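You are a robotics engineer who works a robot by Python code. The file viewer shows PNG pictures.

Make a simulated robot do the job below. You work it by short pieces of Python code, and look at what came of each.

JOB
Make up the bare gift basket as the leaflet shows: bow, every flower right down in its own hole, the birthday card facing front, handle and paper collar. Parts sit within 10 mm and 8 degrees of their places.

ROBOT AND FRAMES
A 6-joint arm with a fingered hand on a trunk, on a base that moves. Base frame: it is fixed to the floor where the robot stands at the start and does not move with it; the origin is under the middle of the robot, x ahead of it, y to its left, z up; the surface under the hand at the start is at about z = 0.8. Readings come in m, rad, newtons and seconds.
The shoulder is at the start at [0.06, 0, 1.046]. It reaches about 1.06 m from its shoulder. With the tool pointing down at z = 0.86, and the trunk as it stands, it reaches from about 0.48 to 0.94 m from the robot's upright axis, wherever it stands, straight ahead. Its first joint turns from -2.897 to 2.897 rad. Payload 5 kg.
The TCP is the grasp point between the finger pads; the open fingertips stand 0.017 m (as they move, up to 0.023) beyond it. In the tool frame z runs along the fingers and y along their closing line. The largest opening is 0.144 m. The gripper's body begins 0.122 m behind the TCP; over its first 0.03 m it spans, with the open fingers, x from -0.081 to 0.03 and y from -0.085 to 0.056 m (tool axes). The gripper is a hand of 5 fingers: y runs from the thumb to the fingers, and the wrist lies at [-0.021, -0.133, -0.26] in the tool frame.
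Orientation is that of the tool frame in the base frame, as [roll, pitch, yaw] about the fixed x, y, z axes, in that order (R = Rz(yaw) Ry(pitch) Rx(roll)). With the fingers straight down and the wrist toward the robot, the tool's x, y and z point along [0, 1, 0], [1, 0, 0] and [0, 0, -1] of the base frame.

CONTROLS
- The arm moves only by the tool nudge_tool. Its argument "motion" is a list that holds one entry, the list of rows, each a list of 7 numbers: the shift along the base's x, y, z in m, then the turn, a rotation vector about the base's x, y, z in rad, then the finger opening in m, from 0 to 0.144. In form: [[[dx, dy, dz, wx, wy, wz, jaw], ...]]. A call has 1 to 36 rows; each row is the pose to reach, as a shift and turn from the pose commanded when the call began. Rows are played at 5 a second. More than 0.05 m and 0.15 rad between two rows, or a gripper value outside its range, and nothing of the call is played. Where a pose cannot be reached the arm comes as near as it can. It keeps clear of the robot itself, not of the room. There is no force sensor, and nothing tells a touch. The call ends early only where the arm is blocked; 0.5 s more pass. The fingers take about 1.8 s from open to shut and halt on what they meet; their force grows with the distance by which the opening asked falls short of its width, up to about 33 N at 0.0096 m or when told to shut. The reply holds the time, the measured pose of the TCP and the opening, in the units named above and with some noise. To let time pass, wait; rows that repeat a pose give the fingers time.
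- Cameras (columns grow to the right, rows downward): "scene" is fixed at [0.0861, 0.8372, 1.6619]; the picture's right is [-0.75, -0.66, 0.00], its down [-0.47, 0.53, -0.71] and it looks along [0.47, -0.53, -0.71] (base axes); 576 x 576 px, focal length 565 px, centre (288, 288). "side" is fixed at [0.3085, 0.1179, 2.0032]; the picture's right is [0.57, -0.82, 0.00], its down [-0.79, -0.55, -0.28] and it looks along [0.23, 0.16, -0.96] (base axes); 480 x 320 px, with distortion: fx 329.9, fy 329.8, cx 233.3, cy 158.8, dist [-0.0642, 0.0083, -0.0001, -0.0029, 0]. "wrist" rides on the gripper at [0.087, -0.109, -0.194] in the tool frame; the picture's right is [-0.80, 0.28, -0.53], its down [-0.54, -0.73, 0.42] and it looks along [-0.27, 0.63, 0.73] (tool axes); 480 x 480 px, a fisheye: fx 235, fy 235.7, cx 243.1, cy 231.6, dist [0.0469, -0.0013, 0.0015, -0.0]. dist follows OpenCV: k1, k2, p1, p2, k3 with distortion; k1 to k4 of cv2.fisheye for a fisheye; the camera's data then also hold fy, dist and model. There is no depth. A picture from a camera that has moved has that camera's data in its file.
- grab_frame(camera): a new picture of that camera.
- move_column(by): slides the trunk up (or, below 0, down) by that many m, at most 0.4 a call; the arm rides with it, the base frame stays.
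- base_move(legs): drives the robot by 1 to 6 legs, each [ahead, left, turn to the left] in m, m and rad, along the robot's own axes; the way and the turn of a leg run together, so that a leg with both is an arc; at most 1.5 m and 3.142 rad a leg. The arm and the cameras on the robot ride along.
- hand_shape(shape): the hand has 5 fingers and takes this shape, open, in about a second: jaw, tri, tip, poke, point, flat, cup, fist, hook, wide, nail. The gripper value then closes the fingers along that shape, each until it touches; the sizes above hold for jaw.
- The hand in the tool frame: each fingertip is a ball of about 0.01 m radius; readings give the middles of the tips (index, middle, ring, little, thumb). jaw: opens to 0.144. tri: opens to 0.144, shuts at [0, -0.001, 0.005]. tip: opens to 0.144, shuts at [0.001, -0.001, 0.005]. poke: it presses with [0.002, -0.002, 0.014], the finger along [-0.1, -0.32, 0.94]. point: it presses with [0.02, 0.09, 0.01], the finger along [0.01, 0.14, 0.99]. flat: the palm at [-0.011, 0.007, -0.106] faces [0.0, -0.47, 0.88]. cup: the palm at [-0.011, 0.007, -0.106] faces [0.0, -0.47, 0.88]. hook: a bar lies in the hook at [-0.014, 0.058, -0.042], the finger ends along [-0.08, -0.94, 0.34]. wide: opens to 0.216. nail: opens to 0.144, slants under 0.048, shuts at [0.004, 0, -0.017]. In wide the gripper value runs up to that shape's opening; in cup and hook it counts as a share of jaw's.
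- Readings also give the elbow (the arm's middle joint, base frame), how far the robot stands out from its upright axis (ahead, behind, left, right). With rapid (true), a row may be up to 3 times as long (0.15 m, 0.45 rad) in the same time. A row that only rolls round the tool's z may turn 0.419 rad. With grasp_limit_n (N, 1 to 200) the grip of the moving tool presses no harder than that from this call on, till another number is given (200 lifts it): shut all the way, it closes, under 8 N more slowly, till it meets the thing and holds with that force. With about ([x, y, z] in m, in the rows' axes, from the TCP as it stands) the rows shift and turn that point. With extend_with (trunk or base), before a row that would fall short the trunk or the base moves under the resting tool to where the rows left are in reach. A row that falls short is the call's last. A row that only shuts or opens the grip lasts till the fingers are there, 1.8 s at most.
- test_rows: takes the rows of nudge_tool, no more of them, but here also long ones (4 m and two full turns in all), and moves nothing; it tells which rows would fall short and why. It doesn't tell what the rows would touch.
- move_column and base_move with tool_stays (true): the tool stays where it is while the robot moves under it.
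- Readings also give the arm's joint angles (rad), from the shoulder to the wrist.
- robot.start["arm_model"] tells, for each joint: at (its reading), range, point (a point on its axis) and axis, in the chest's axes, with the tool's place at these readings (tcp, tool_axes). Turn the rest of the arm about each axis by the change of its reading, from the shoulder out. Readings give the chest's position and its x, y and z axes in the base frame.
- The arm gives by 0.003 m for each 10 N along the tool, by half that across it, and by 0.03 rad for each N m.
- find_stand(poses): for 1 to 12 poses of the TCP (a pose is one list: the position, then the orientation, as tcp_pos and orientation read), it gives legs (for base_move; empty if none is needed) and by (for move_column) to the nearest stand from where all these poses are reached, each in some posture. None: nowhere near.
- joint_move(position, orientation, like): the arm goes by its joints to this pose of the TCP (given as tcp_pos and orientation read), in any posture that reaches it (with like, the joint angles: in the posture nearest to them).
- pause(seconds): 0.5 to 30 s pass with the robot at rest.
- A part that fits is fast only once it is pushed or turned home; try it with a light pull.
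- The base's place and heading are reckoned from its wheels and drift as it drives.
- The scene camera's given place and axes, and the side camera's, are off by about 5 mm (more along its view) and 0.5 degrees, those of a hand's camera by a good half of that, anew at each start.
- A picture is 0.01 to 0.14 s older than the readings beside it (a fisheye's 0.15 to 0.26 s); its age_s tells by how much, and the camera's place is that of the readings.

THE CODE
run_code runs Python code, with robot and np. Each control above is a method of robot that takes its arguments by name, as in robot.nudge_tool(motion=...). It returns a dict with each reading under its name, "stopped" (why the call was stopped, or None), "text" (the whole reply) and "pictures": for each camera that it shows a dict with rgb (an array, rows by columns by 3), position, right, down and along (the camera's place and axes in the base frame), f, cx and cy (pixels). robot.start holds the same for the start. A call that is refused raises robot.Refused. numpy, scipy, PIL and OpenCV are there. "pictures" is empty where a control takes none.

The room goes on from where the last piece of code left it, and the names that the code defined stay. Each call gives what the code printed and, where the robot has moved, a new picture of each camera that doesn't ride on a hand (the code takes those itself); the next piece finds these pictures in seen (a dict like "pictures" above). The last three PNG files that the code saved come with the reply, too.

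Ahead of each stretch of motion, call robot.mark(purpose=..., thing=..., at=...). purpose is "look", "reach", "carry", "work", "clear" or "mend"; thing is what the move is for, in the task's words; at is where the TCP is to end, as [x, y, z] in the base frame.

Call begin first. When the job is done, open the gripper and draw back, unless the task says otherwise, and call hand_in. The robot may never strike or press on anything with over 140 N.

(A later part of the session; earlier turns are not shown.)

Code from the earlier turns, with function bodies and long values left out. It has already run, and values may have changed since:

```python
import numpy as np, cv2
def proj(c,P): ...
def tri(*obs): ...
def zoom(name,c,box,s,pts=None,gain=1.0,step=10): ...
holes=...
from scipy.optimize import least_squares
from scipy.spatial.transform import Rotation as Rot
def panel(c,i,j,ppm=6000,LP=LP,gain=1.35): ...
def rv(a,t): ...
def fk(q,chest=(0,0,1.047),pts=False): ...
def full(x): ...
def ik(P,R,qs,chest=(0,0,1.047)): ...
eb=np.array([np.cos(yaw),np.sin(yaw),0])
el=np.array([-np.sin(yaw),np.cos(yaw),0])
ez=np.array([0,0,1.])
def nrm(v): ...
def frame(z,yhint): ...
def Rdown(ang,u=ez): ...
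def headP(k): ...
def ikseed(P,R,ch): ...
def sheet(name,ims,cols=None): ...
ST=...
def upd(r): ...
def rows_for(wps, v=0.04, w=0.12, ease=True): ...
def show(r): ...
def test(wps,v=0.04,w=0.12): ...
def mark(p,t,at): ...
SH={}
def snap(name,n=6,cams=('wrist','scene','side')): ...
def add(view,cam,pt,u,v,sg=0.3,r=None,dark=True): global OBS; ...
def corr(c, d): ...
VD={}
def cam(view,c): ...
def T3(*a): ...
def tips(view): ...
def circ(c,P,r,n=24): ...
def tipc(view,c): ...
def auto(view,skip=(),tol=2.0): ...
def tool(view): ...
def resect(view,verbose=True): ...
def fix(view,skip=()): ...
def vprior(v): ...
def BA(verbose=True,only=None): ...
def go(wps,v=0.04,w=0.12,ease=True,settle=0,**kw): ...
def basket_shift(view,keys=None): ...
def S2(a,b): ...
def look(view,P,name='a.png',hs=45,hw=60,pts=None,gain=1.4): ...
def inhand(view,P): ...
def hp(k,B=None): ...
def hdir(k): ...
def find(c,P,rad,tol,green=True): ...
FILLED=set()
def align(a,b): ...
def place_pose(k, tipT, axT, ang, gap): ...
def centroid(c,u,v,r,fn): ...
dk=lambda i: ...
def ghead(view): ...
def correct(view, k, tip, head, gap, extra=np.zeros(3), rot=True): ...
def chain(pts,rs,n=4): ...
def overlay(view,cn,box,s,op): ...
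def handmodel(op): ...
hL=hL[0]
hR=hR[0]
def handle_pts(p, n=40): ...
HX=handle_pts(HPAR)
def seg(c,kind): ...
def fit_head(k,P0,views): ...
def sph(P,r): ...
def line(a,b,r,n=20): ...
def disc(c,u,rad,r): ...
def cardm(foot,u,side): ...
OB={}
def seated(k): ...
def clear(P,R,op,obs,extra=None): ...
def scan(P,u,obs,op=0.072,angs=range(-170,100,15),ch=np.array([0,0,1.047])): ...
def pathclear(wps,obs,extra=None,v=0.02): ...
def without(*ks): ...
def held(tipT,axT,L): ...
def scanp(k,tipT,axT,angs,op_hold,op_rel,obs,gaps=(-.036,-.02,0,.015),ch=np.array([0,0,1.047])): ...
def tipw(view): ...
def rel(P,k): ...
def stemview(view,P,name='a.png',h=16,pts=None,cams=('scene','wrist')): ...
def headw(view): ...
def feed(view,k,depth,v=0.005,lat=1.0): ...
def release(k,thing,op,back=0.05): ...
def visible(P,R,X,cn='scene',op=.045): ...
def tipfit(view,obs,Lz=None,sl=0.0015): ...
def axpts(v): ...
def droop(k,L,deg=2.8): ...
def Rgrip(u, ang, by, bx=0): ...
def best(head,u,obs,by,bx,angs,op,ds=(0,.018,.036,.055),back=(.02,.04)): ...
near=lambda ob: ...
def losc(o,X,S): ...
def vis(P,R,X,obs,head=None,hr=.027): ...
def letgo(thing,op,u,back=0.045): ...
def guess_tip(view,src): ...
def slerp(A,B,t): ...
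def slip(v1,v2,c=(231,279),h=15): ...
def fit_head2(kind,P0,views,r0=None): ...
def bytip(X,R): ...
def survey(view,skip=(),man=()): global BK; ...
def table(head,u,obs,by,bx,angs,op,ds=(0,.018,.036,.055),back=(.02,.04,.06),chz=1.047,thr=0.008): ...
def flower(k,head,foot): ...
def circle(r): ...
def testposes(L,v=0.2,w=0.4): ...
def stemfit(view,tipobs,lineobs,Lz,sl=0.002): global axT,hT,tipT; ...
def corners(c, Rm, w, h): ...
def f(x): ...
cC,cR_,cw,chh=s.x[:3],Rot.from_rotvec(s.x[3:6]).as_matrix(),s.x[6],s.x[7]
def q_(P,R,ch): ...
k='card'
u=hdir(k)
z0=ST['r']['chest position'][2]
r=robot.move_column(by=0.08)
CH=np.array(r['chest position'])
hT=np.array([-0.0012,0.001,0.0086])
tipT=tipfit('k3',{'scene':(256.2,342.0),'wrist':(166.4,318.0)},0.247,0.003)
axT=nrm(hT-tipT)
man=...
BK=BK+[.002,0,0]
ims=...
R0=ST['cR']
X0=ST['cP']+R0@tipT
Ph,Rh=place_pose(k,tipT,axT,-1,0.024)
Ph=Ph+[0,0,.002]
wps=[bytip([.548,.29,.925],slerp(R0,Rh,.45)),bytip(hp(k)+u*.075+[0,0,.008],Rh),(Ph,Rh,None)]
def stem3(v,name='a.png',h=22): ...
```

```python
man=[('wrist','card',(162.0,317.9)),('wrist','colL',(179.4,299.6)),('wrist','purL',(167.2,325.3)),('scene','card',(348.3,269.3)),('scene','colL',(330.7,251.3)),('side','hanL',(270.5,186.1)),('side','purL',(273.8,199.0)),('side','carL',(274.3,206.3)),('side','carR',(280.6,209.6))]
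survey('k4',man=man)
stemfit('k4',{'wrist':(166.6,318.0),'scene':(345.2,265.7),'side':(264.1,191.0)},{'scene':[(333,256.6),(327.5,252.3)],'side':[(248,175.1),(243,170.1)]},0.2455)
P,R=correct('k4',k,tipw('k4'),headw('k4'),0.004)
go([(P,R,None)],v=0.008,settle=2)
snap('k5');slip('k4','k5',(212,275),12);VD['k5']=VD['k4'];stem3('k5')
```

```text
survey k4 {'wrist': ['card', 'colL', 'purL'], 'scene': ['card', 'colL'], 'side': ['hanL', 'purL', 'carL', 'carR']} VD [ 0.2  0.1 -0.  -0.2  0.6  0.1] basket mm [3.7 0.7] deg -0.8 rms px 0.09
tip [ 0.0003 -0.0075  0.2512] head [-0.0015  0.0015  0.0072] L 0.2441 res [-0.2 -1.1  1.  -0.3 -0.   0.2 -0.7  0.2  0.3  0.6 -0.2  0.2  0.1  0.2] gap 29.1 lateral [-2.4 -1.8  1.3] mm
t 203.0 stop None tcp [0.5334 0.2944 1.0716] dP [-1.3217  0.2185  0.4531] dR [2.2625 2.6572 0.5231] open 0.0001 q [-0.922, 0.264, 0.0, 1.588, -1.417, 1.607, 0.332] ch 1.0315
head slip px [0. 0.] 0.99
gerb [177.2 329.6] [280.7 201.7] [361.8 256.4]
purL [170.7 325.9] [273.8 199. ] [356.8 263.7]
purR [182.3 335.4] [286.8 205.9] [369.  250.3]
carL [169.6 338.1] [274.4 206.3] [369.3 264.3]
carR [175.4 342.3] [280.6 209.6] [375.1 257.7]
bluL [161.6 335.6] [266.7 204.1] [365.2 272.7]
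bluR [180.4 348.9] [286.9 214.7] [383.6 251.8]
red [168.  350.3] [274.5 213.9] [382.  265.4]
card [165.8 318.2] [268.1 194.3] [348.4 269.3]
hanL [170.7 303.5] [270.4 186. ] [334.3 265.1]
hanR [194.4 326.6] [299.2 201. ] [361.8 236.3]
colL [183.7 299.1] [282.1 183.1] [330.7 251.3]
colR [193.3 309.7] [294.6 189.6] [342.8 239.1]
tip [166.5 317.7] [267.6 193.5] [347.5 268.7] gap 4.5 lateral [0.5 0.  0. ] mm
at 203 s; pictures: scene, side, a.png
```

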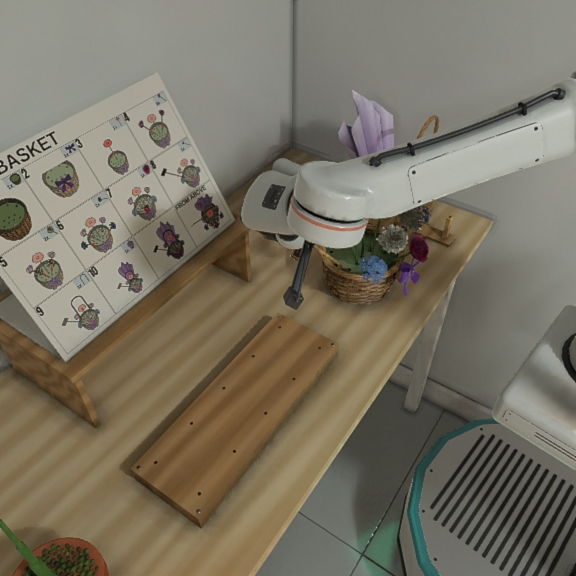

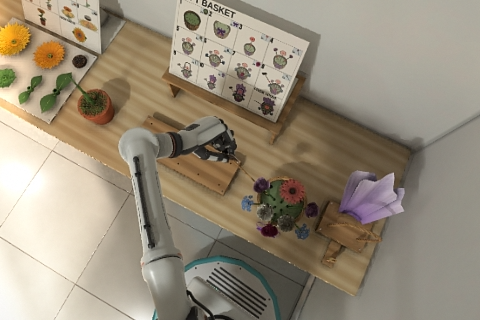

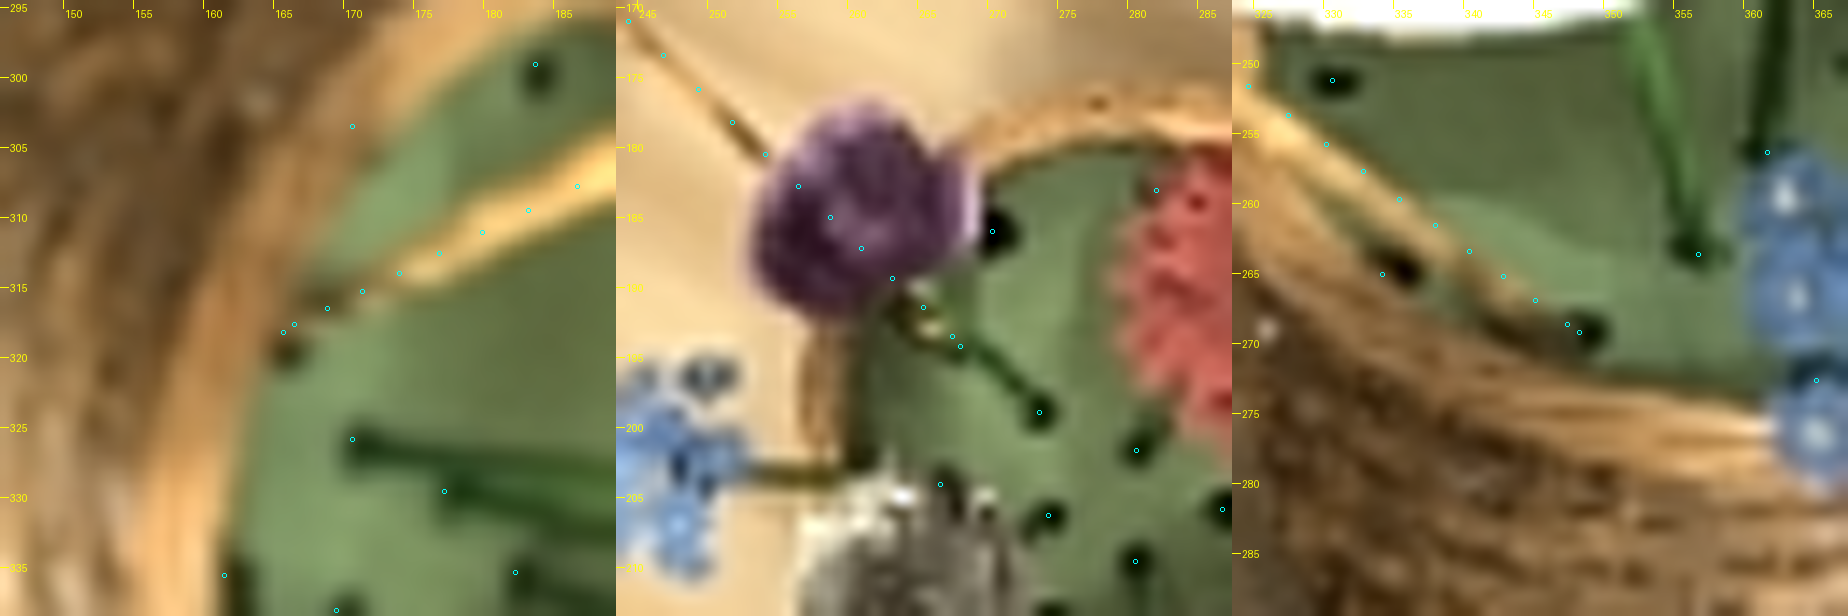

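```python
man=[('wrist','colL',(183.9,299.8)),('wrist','purL',(170.9,326.5)),('scene','colL',(330.7,251.3)),('side','hanL',(270.5,186.1)),('side','purL',(273.8,199.0)),('side','carL',(274.3,206.3)),('side','carR',(280.6,209.6))]
survey('k5',skip=(k,),man=man);print(rel(tipw('k5'),k))
stemfit('k5',{'wrist':(166.6,318.0)},{'scene':[(333,257.9),(327.5,253.9)],'side':[(249.3,176.3),(244.5,171.5)]},0.2445,0.001)
feed('k5',k,0.018)
snap('k6');print('lag',(ST['P']-ST['cP'])@u);slip('k5','k6',(212,275),12);VD['k6']=VD['k5'];stem3('k6')
```

```text
survey k5 {'wrist': ['colL', 'purL'], 'scene': ['colL'], 'side': ['hanL', 'purL', 'carL', 'carR']} VD [-0.  -0.4  0.1  1.3  0.1  0.3] basket mm [3.6 0.7] deg -0.9 rms px 0.04
gap 4.6 lateral [ 1.3  0.8 -0.6] mm
tip [-0.0001 -0.008   0.2514] head [-0.0018  0.0003  0.0071] L 0.2445 res [ 0.   0.2 -0.  -0.6 -0.1  0.2  0.3  0.1 -0.5 -0.3] gap 4.4 lateral [ 0.8  0.4 -0.3] mm
t 204.5 stop None tcp [0.5351 0.2803 1.054 ] dP [ 0.3772  0.7315 -0.1785] dR [ 2.2652  2.655  -1.4769] open 0.0001 q [-0.902, 0.244, 0.0, 1.658, -1.41, 1.553, 0.386] ch 1.0315
lag 0.0003129024218648891
head slip px [-0.25  0.  ] 0.97
gerb [181.2 328.8] [280.7 201.7] [361.8 256.4]
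purL [174.6 324.9] [273.8 199. ] [356.8 263.7]
purR [186.4 334.8] [286.8 205.9] [369.1 250.3]
carL [173.4 337.6] [274.4 206.4] [369.3 264.3]
carR [179.3 342. ] [280.6 209.7] [375.1 257.8]
bluL [165.1 335. ] [266.7 204.1] [365.2 272.7]
bluR [184.4 348.8] [286.9 214.8] [383.7 251.8]
red [171.7 350.3] [274.5 213.9] [382.  265.5]
card [169.6 316.8] [268.1 194.3] [348.4 269.3]
hanL [174.7 301.5] [270.4 186. ] [334.3 265.1]
hanR [198.6 325.7] [299.2 201.1] [361.9 236.3]
colL [188.  297.1] [282.1 183.2] [330.7 251.3]
colR [197.6 308.2] [294.6 189.7] [342.9 239.1]
tip [166.6 318.1] [270.5 196.6] [350.9 271.4] gap -17.9 lateral [ 0.   0.3 -0.3] mm
at 205 s; pictures: scene, side, a.png
```

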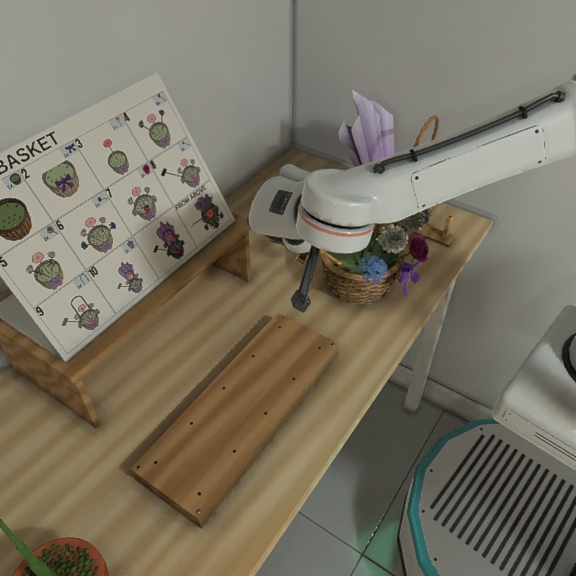

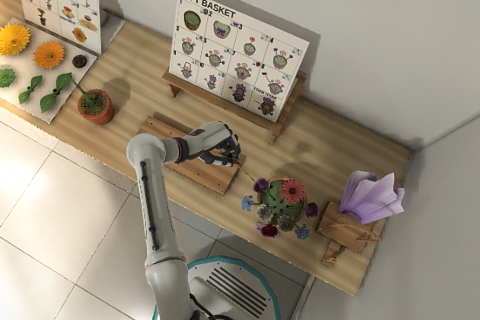

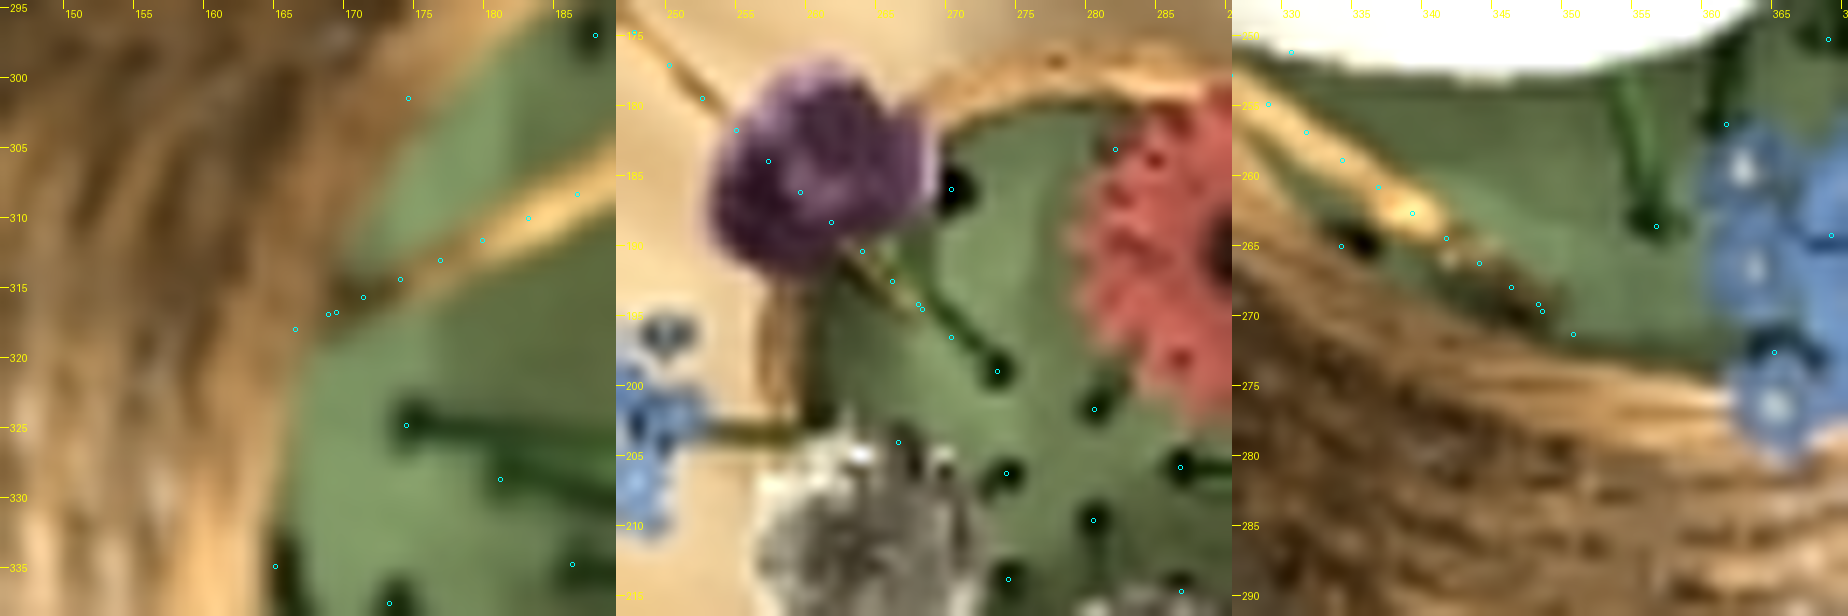

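```python
feed('k6',k,0.047,lat=0)
snap('k7');print('lag',(ST['P']-ST['cP'])@u);slip('k6','k7',(212,275),12);VD['k7']=VD['k5'];print(rel(tipw('k7'),k))
def shift(v1,v2,c,ctr,h):
    a=SH[v1][c]['rgb'][ctr[1]-h:ctr[1]+h,ctr[0]-h:ctr[0]+h].astype(np.float32);b=SH[v2][c]['rgb'][ctr[1]-h-5:ctr[1]+h+5,ctr[0]-h-5:ctr[0]+h+5].astype(np.float32)
    a=cv2.resize(a,None,fx=8,fy=8,interpolation=cv2.INTER_CUBIC);b=cv2.resize(b,None,fx=8,fy=8,interpolation=cv2.INTER_CUBIC)
    m=cv2.matchTemplate(b,a,cv2.TM_CCOEFF_NORMED);_,mx,_,l=cv2.minMaxLoc(m);d=np.array(l)/8-5;print(c,ctr,'shift px',d,round(mx,2));return d
shift('k6','k7','side',(283,205),20);shift('k6','k7','scene',(365,288),12)
ims=[zoom(None,cam(v,'side'),(215,135,320,245),8,[hp(a) for a in holes],1.5,10) for v in('k6','k7')];sheet('b.png',ims)
```

```text
t 206.2 stop None tcp [0.5332 0.2633 1.0347] dP [-2.579   2.2625  2.9404] dR [2.5479 0.3669 0.4426] open 0.0001 q [-0.881, 0.222, 0.0, 1.737, -1.403, 1.489, 0.449] ch 1.0315
lag 0.0038087950398915087
head slip px [0. 0.] 0.97
gap -46.2 lateral [ 1.1  1.8 -1.4] mm
side (283, 205) shift px [0. 0.] 0.99
scene (365, 288) shift px [0. 0.] 0.99
at 206 s; pictures: scene, side, b.png
```

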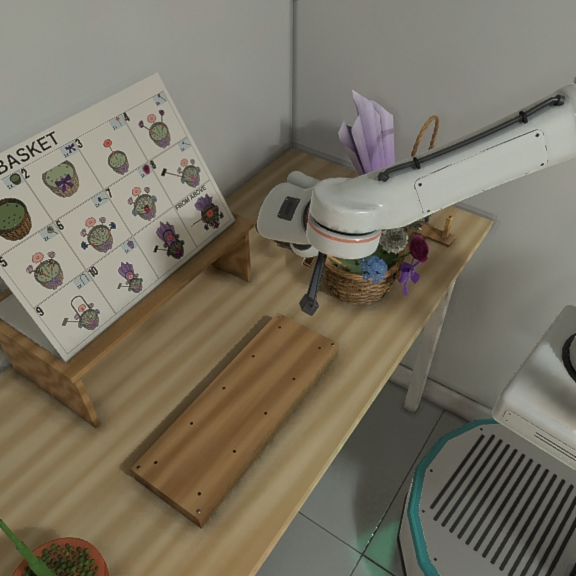

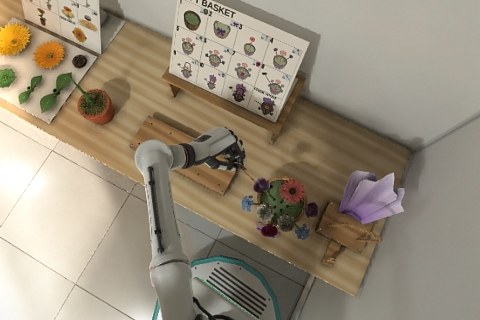

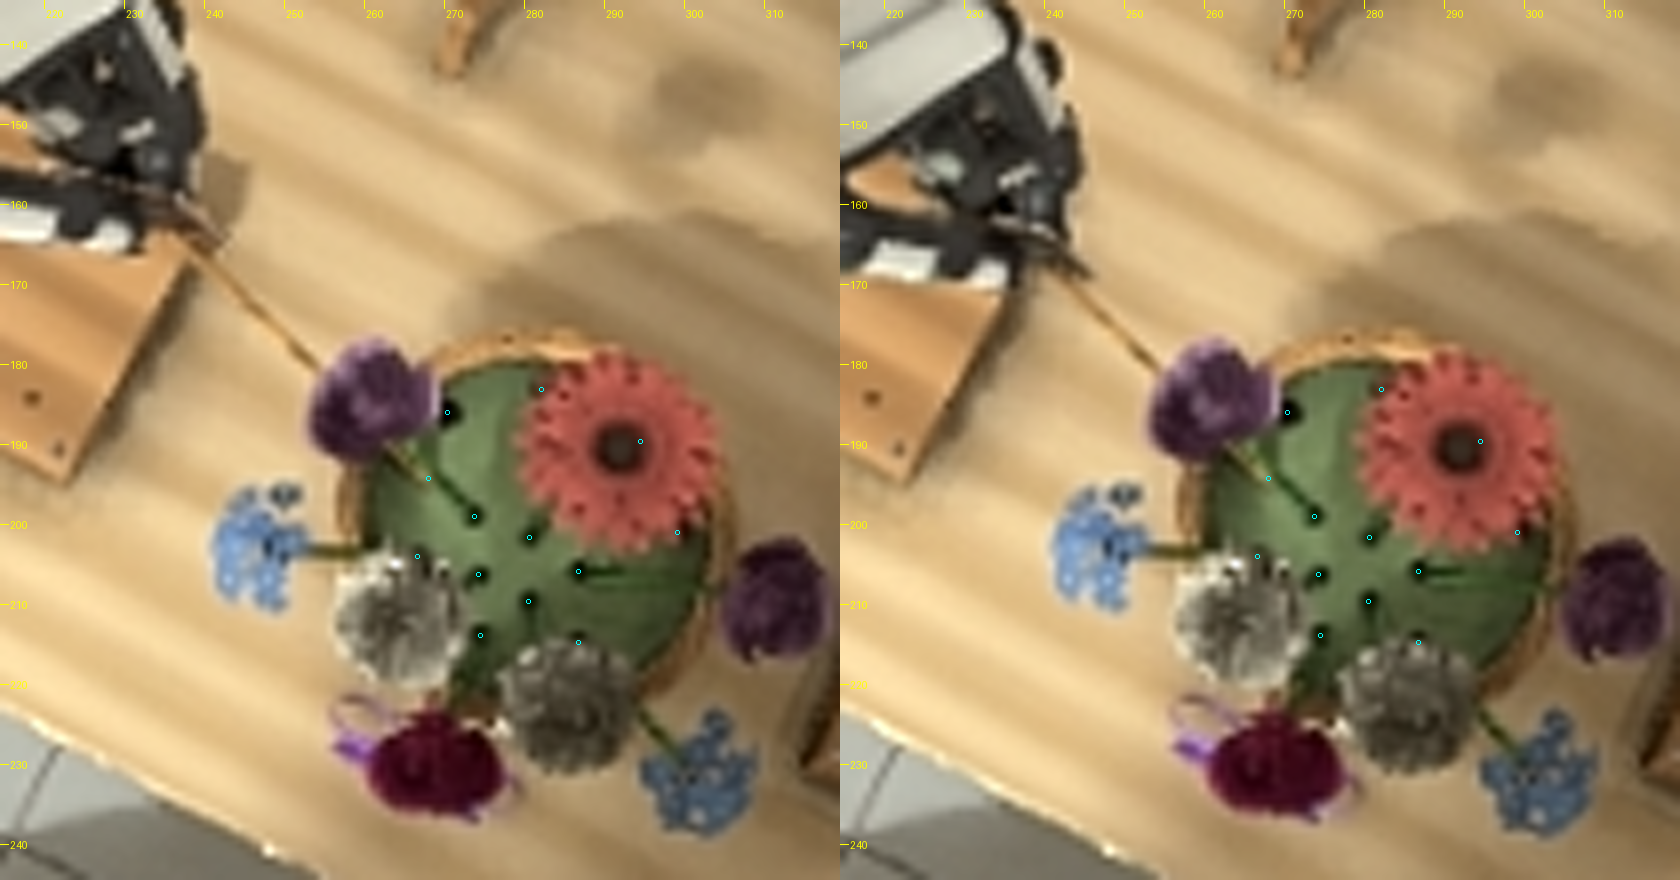

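```python
rs=[robot.grab_frame(camera='wrist') for i in range(6)]
print(rs[0].keys())
for r_ in rs:
    c=r_['pictures']['wrist'];print(r_.get('tcp_pos'),np.round(c['position'],4))
for v in('k5','k6','k7'):
    p,R=tool(v);print(v,p,SH[v]['P'],(p-SH[v]['P'])@u)
print(ST['cP'])
```

```text
dict_keys(['stopped', 'text', 'taken', 'pictures'])
None [0.4028 0.4393 1.1245]
None [0.4028 0.4393 1.1245]
None [0.4028 0.4393 1.1245]
None [0.4028 0.4393 1.1245]
None [0.4028 0.4393 1.1245]
None [0.4028 0.4393 1.1245]
k5 [0.5339 0.2951 1.0725] [0.5334 0.2944 1.0716] 0.0011166366977667457
k6 [0.5342 0.2808 1.0554] [0.5351 0.2803 1.054 ] 0.0014526188554967005
k7 [0.5352 0.2639 1.0327] [0.5332 0.2633 1.0347] -0.0012840106852981725
[0.5358 0.261  1.0318]
at 206 s; pictures: none, as the robot has not moved
```

```python
print(HX if not isinstance(HX,np.ndarray) else HX.shape, hL,hR)
top=.5*(hp('hanL')+hp('hanR'))
for cz in(1.03,1.15):
  for ang in(0,-180):
    print(cz,ang,'pick',q_(np.array([.572,-.155,1.083]),Rdown(ang),[0,0,cz]),'lift',q_(np.array([.572,-.155,1.2]),Rdown(ang),[0,0,cz]))
    for dz in(.245,.30,.34): print('    place',dz,q_(top+[0,0,dz],Rdown(ang),[0,0,cz]))
print(clear(np.array([.572,-.155,1.083]),Rdown(180),.04,without('handle')))
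```

```text
(80, 3) [ 0.5821 -0.1029  0.834 ] [ 0.5954 -0.2081  0.8363]
1.03 0 pick [ 0.47 -0.06  1.83  0.19  1.01 -1.07] e0 lift [ 0.47 -0.04  1.53  0.01  1.33 -1.04] e0
    place 0.245 [-0.12 -0.16  1.84 -0.25  0.96 -0.26] e0
    place 0.3 [-0.12 -0.15  1.7  -0.3   1.12 -0.31] e0
    place 0.34 [-0.12 -0.13  1.58 -0.34  1.24 -0.35] e0
1.03 -180 pick [ 0.18  0.52  1.1  -1.52  2.86  1.48] e29 lift [ 0.18  0.36  1.1  -1.55  2.86  1.43] e87
    place 0.245 [-0.19  0.46  1.12 -1.26  2.86  1.92] e58
    place 0.3 [-0.19  0.38  1.12 -1.26  2.86  1.92] e87
    place 0.34 [-0.19  0.33  1.11 -1.26  2.86  1.92] e108
1.15 0 pick [ 0.47  0.03  2.04  0.44  0.71 -1.21] e0 lift [ 0.47 -0.06  1.83  0.19  1.01 -1.07] e0
    place 0.245 [-0.12 -0.11  2.08 -0.15  0.61 -0.16] e0
    place 0.3 [-0.12 -0.15  1.98 -0.19  0.77 -0.21] e0
    place 0.34 [-0.12 -0.16  1.9  -0.23  0.89 -0.24] e0
1.15 -180 pick [ 0.18  0.65  1.17 -1.19  2.51  1.83] e0 lift [ 0.18  0.53  1.09 -1.52  2.86  1.48] e27
    place 0.245 [-0.19  0.66  1.06 -1.26  2.86  1.91] e1
    place 0.3 [-0.19  0.56  1.1  -1.26  2.86  1.92] e26
    place 0.34 [-0.19  0.49  1.11 -1.26  2.86  1.92] e45
(np.float64(0.04123817975802295), 'wall')
at 206 s; pictures: none, as the robot has not moved
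```

```python
FILLED.add('card');OB['card']=cardm(hp('card')-droop('card',.015,3)+hp('card'),nrm(droop('card',.2,3.0)-hp('card')),nrm(np.cross(eb,hdir('card'))))
ims=[]
for v,c,b,s in(('k3','scene',(325,165,425,265),7),('k3','side',(245,170,325,230),9)):
    C=cam(v,c);pts=circ(C,OB['purL'][0,:3],.024)+circ(C,OB['purR'][0,:3],.024)+list(OB['gerb'][:,:3])
    ims.append(zoom(None,C,b,s,pts,1.5,5))
sheet('a.png',ims)
ims=[zoom(None,cam(v,c),b,s,list(HX[::2]),1.4,10) for v,c,b,s in(('0','scene',(385,105,450,235),6),('k3','side',(315,210,390,255),9),('bow1','wrist',(80,90,240,300),4))];sheet('b.png',ims)
print(OB['purL'][0],OB['purR'][0],OB['gerb'][0])
```

```text
[0.5272 0.1643 1.0005 0.024 ] [ 0.5465 -0.007   1.001   0.024 ] [0.5568 0.0784 1.0386 0.006 ]
at 206 s; pictures: a.png
```

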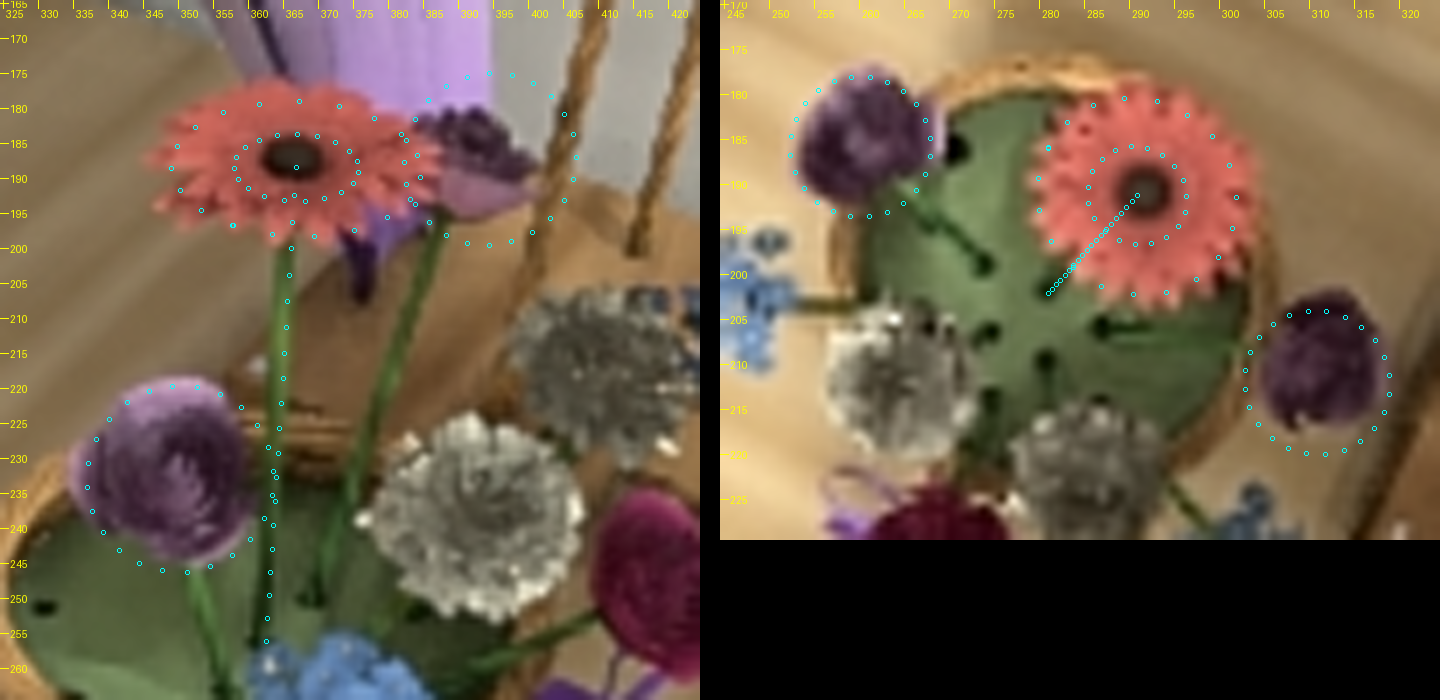

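```python
import os;print(os.getcwd(),os.listdir('.'))
G,e=T3(('k3','scene',365.7,187.3),('k3','side',291.5,191.0));print(G,e)
PL,e=T3(('k3','scene',347.5,232),('k3','side',260.6,185.2));print(PL,e)
PR,e=T3(('k3','scene',391,187.5),('k3','side',311,209.8));print(PR,e)
OB['gerb']=np.vstack([disc(G-[0,0,.003],nrm(G-hp('gerb')),.03,.006),line(hp('gerb'),G,.003)]);OB['purL']=flower('purL',PL,hp('purL'));OB['purR']=flower('purR',PR,hp('purR'))
ims=[zoom(None,cam(v,c),b,s,list(HX[::2]),1.4,10) for v,c,b,s in(('0','scene',(385,105,450,235),6),('k3','side',(315,210,390,255),9),('bow1','wrist',(80,90,240,300),4))];sheet('d.png',ims)
```

```text
/workdir/runs/start0 ['now.json', '.link', 'sd.png', '.new', 'a.png', '.mark', 'c.png', 'sc.png', 'w.png', '.shown', 'printed.txt', 'pics', 'b.png']
[0.559  0.0776 1.0393] [0.0008, 0.0008]
[0.5311 0.1648 1.0002] [0.0016, 0.0016]
[ 0.5529 -0.0042  0.9992] [0.0002, 0.0002]
at 206 s; pictures: none, as the robot has not moved
```

View /workdir/runs/start0/d.png

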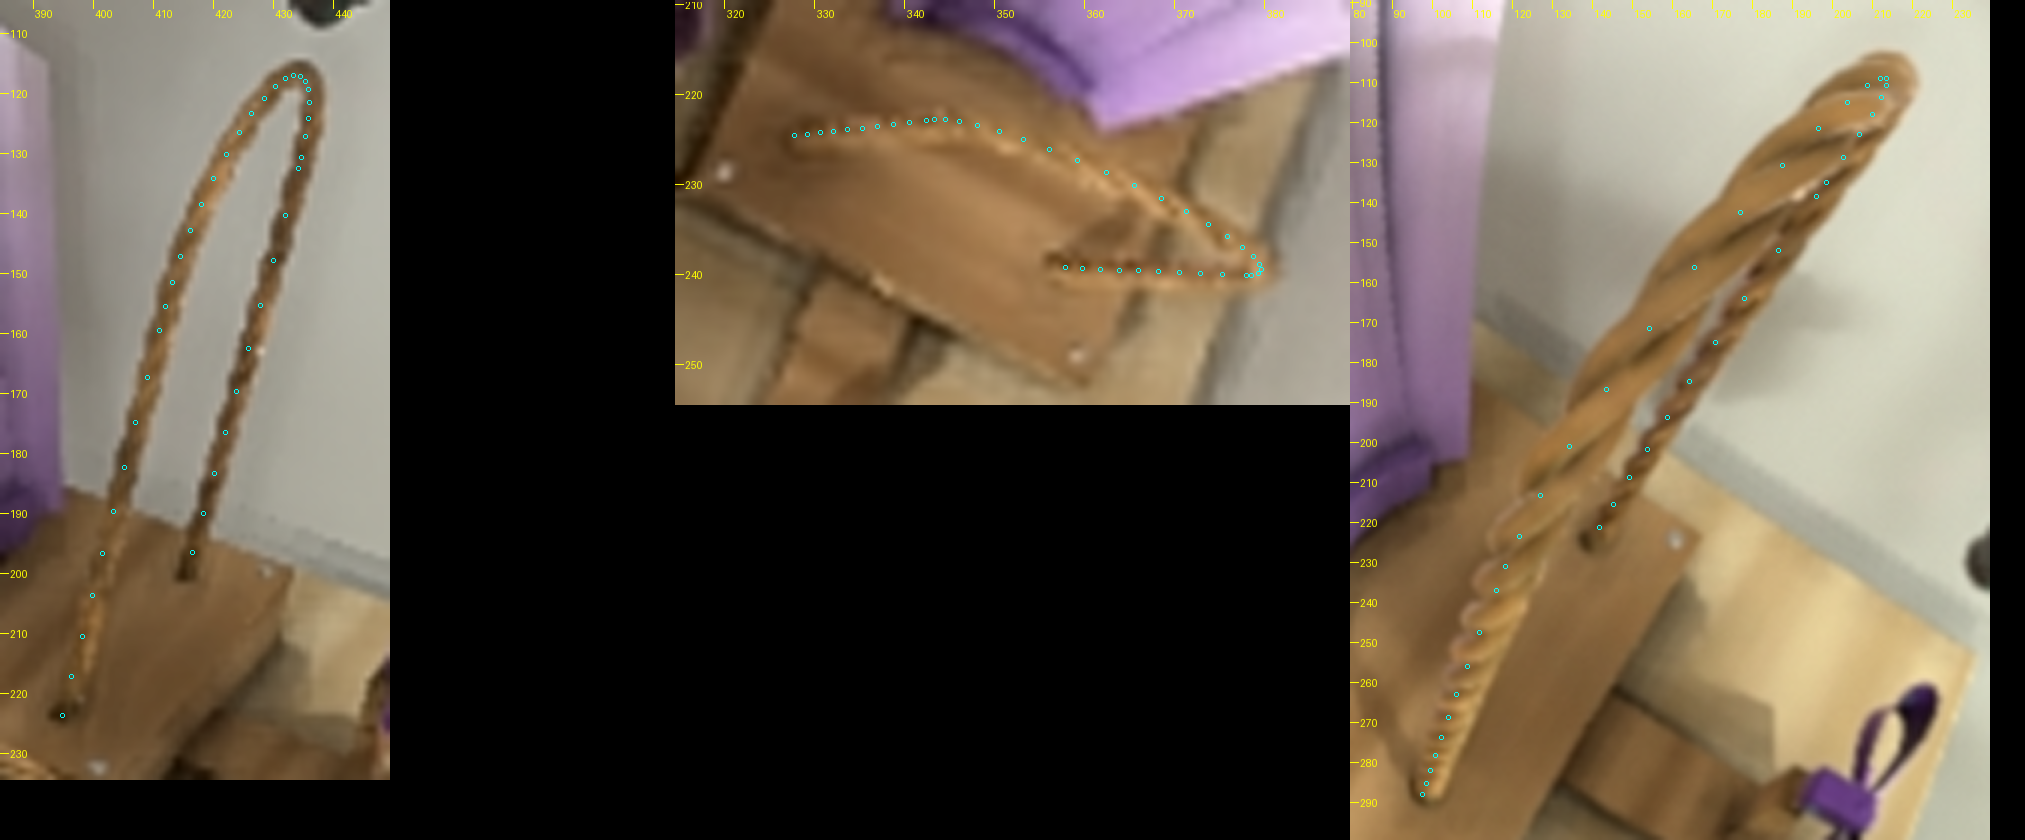

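```python
top=.5*(hp('hanL')+hp('hanR'))+[0,0,.275+.012]
ob={a:OB[a] for a in('gerb','purL','purR','carL','carR','bluL','bluR','red','card')}
for tilt in(-15,0,10,20,30,40):
    R=rv(el,np.radians(tilt))@Rdown(-1);P=top-R[:,2]*.005
    print(tilt,'| L',vis(P,R,hp('hanL'),ob),'| R',vis(P,R,hp('hanR'),ob),'| cL',vis(P,R,hp('colL'),ob)[:12],'| cR',vis(P,R,hp('colR'),ob)[:12],q_(P+[0.04,0,.03],R,[0,0,1.15]))
```

```text
-15 | L wrist -3/69 scene 3/224 side 6/29 | R wrist -0/42 scene -1/165 side 2/-25 | cL wrist 18/59  | cR wrist -3/43  [-0.11 -0.21  2.09 -0.1   0.4  -0.09] e0
0 | L wrist -1/63 scene 3/230 side 6/-4 | R wrist -4/25 scene -1/171 side 2/-28 | cL wrist 15/51  | cR wrist -2/32  [-0.12 -0.05  1.82 -0.22  0.83 -0.21] e0
10 | L wrist 6/60 scene 3/233 side 6/30 | R wrist -1/18 scene -1/175 side 2/-25 | cL wrist 17/49  | cR wrist 1/30 s [-0.12  0.09  1.63 -0.31  1.12 -0.29] e0
20 | L wrist 13/58 scene 3/229 side 6/30 | R wrist -2/20 scene -1/180 side 2/-24 | cL wrist 22/49  | cR wrist -1/35  [-0.12  0.23  1.43 -0.41  1.4  -0.39] e0
30 | L wrist 22/57 scene 3/224 side 6/30 | R wrist 2/19 scene -1/176 side 2/-27 | cL wrist 29/38  | cR wrist 10/17  [-0.12  0.39  1.2  -0.53  1.71 -0.51] e0
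40 | L wrist 28/51 scene 3/220 side 6/29 | R wrist -1/-1 scene -1/171 side 2/-30 | cL wrist 38/35  | cR wrist 21/12  [-0.12  0.58  0.95 -0.7   2.05 -0.68] e0
at 206 s; pictures: none, as the robot has not moved
```

```python
A_=HX[np.argmax(HX[:,2])];print(A_,HX[0],HX[-1]);lat=nrm(HX[0]-HX[-1]) if HX[0][1]>HX[-1][1] else nrm(HX[-1]-HX[0]);print(lat)
AP=np.array([0.5723,-0.1552,1.0777]);midf=.5*(HX[0]+HX[-1]);upH=nrm(AP-midf);upH=nrm(upH-lat*(upH@lat));bkH=np.cross(lat,upH);print(upH,bkH,AP-midf)
RH=rv(lat,np.radians(30))@np.c_[lat,bkH,-upH];PH=AP-RH@np.array([0,-0.0015,0.0045]);print(PH,RH,q_(PH,RH,CH),q_(PH-RH[:,2]*.05,RH,CH))
R0=ST['cR'];zt=R0[:,2];c0=ST['cP']
w1=(c0-zt*0.045,None,None)
w2=(c0-zt*0.06+[0,-.02,.05],slerp(R0,RH,.12),None);w3=(np.array([.56,.10,1.15]),slerp(R0,RH,.55),0.04);w4=(PH-RH[:,2]*0.075+[0,.02,0],RH,None);w5=(PH-RH[:,2]*0.045,RH,None)
wps=[w1,w2,w3,w4,w5]
j=ST['jaw'];ST['jaw']=0.03
pathclear(wps,without('card'));pathclear(wps[1:],{'card':OB['card']});t=test(wps);ST['jaw']=j
print(clear(PH,RH,.04,without('handle')))
```

```text
[ 0.5723 -0.1552  1.0777] [ 0.5817 -0.1001  0.8352] [ 0.5958 -0.211   0.8352]
[-0.1257  0.9921  0.    ]
[-0.0665 -0.0084  0.9978] [0.9898 0.1254 0.067 ] [-0.0165  0.0003  0.2425]
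[ 0.5756 -0.1548  1.0811] [[-0.1257  0.8905 -0.4373]
 [ 0.9921  0.1128 -0.0554]
 [ 0.     -0.4408 -0.8976]] [ 0.33  0.27  1.37 -0.39  1.59 -0.95] e0 [ 0.32  0.35  1.15 -0.47  1.77 -0.99] e0
min clearance 0.0382 handle at 28 / 29 [ 0.5953 -0.1523  1.1215]
min clearance 0.009 card at 0 / 28 [0.5348 0.2647 1.0512]
16 every row is in reach
fingertips at the last pose, as now bent (base frame): [[0.595, -0.138, 1.113], [0.598, -0.163, 1.114], [0.633, -0.182, 1.207], [0.637, -0.199, 1.215], [0.582, -0.152, 1.122]]
(np.float64(0.07203563432961153), 'wall')
at 206 s; pictures: scene, side
```

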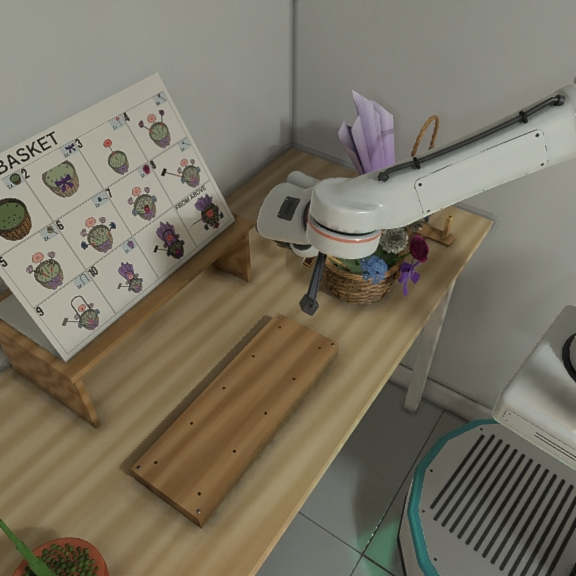

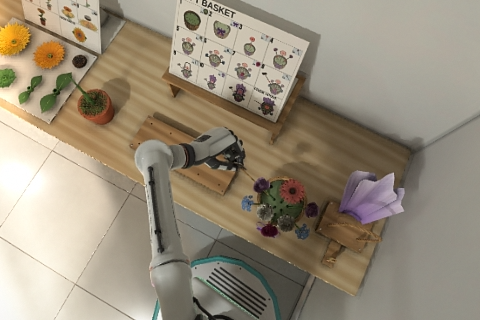

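```python
letgo('birthday card',0.030,-zt)
mark('clear','birthday card',w1[0]);go([w1],v=0.025,ease=False)
mark('reach','handle',PH);go([w2,w3,w4,w5],v=0.04,w=0.1,settle=2)
snap('h1')
ims=[zoom(None,cam('h1','scene'),(270,210,350,290),9,None,1.5,10),zoom(None,cam('h1','side'),(215,140,285,210),10,None,1.5,10)];sheet('a.png',ims)
zoom('b.png',cam('h1','wrist'),(0,100,380,480),4,list(HX[::2])+[hp(a) for a in holes],1.3,20)
```

```text
t 208.1 stop None tcp [0.5331 0.2622 1.033 ] dP [-2.679   1.1625  1.2404] dR [2.2625 2.6572 0.5231] open 0.0286 q [-0.88, 0.222, 0.0, 1.742, -1.401, 1.485, 0.452] ch 1.0315
t 209.2 stop None tcp [0.5304 0.2909 1.066 ] dP [-1.9172  1.2338 -0.3054] dR [2.2625 2.6572 0.5231] open 0.0286 q [-0.92, 0.251, 0.0, 1.618, -1.415, 1.592, 0.351] ch 1.0315
t 213.2 stop None tcp [ 0.5927 -0.1518  1.1191] dP [-2.584   0.4874 -2.3693] dR [ 3.0932 -0.5604 -3.8465] open 0.0374 q [0.316, 0.328, 0.0, 1.19, -0.454, 1.745, -0.979] ch 1.0318
at 213 s; pictures: scene, side, a.png, b.png
```

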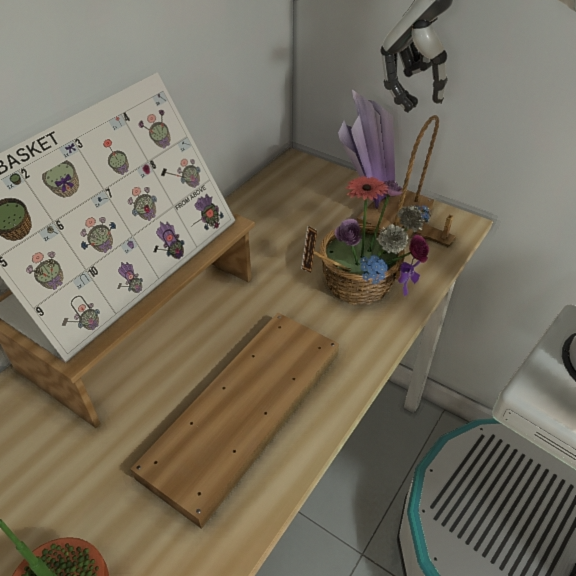

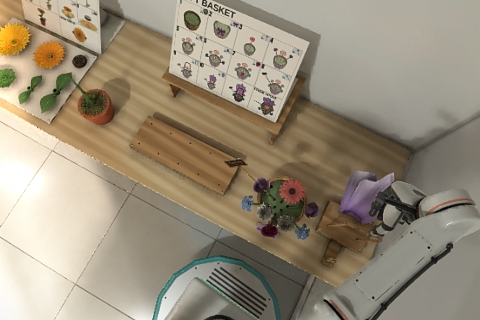

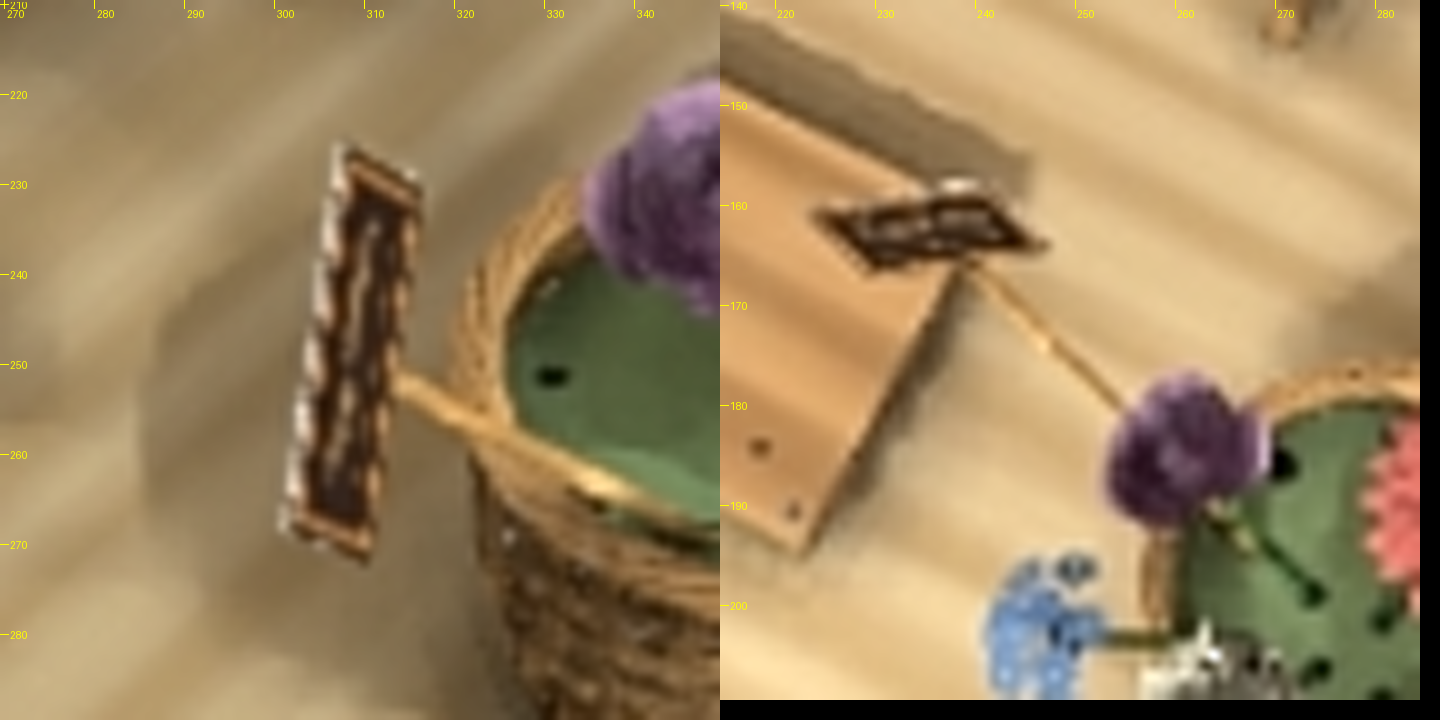

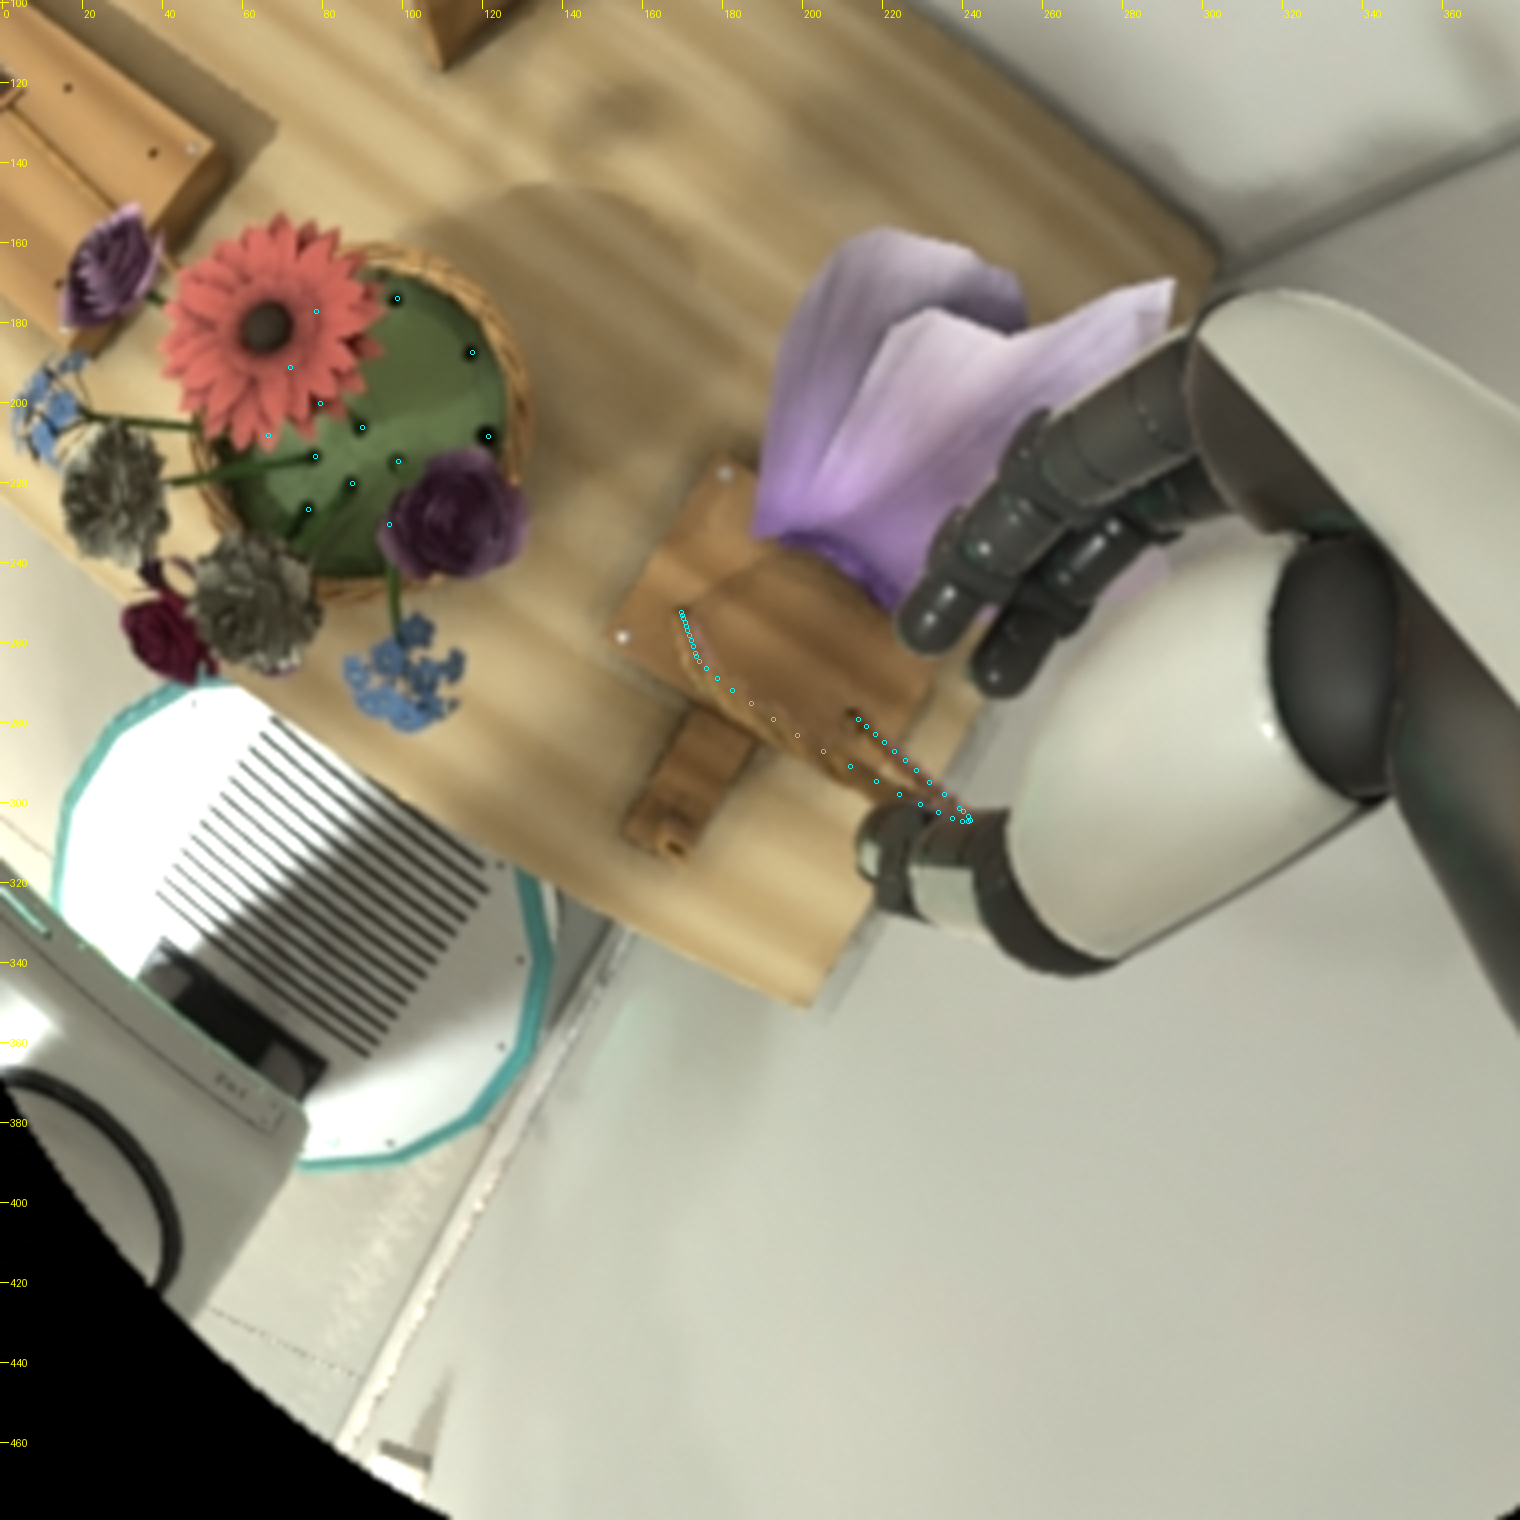

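```python
def cardfit(CO):
    uc=hdir('card');R0_=np.c_[nrm(eb-uc*(eb@uc)),np.cross(uc,nrm(eb-uc*(eb@uc))),uc];c0_=hp('card')+uc*.2
    def f(x):
        Q=corners(x[:3],Rot.from_rotvec(x[3:6]).as_matrix()@R0_,cw,chh);r_=[(proj(cam(*v),Q)-np.array(o)).ravel() for v,o in CO.items()]
        Rm=Rot.from_rotvec(x[3:6]).as_matrix()@R0_;d=Rm.T@(hp('card')-x[:3]);r_.append([(d[0]-.004)/.002,d[1]/.002]);return np.concatenate(r_)
    s=least_squares(f,np.r_[c0_,0,0,0],x_scale=.001,loss='soft_l1');Rm=Rot.from_rotvec(s.x[3:6]).as_matrix()@R0_
    e_=rv(ez,BK[2])@eb;n0=nrm(e_-Rm[:,2]*(e_@Rm[:,2]));roll=np.degrees(np.arctan2(np.cross(n0,Rm[:,0])@Rm[:,2],n0@Rm[:,0]))
    print('centre',s.x[:3],'dist',np.linalg.norm(s.x[:3]-hp('card')).round(4),'lean',np.degrees(np.arccos(Rm[2,2])).round(1),'off axis',np.degrees(np.arccos(Rm[:,2]@uc)).round(1),'normal',Rm[:,0],'roll',roll.round(1),'res',s.fun.round(1));return s.x[:3],Rm
cC2,cR2=cardfit({('h1','scene'):[(301.3,268.0),(307.3,225.9),(316.7,230.2),(310.5,272.3)],('h1','side'):[(223.3,160.7),(240.0,158.3),(247.3,164.2),(229.5,166.8)]})
print(hp('card')+hdir('card')*.1995)
```

```text
centre [0.5392 0.2671 1.0222] dist 0.1995 lean 43.5 off axis 4.2 normal [ 0.9227  0.286  -0.2585] roll 18.1 res [ 0.1  0.3  0.5 -0.1 -0.3  0.5 -0.3 -0.5 -0.7  0.   0.9 -0.5  0.1  0.3 -0.3  0.2  0.1  0.2]
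[0.5376 0.2582 1.03  ]
at 213 s; pictures: none, as the robot has not moved
```

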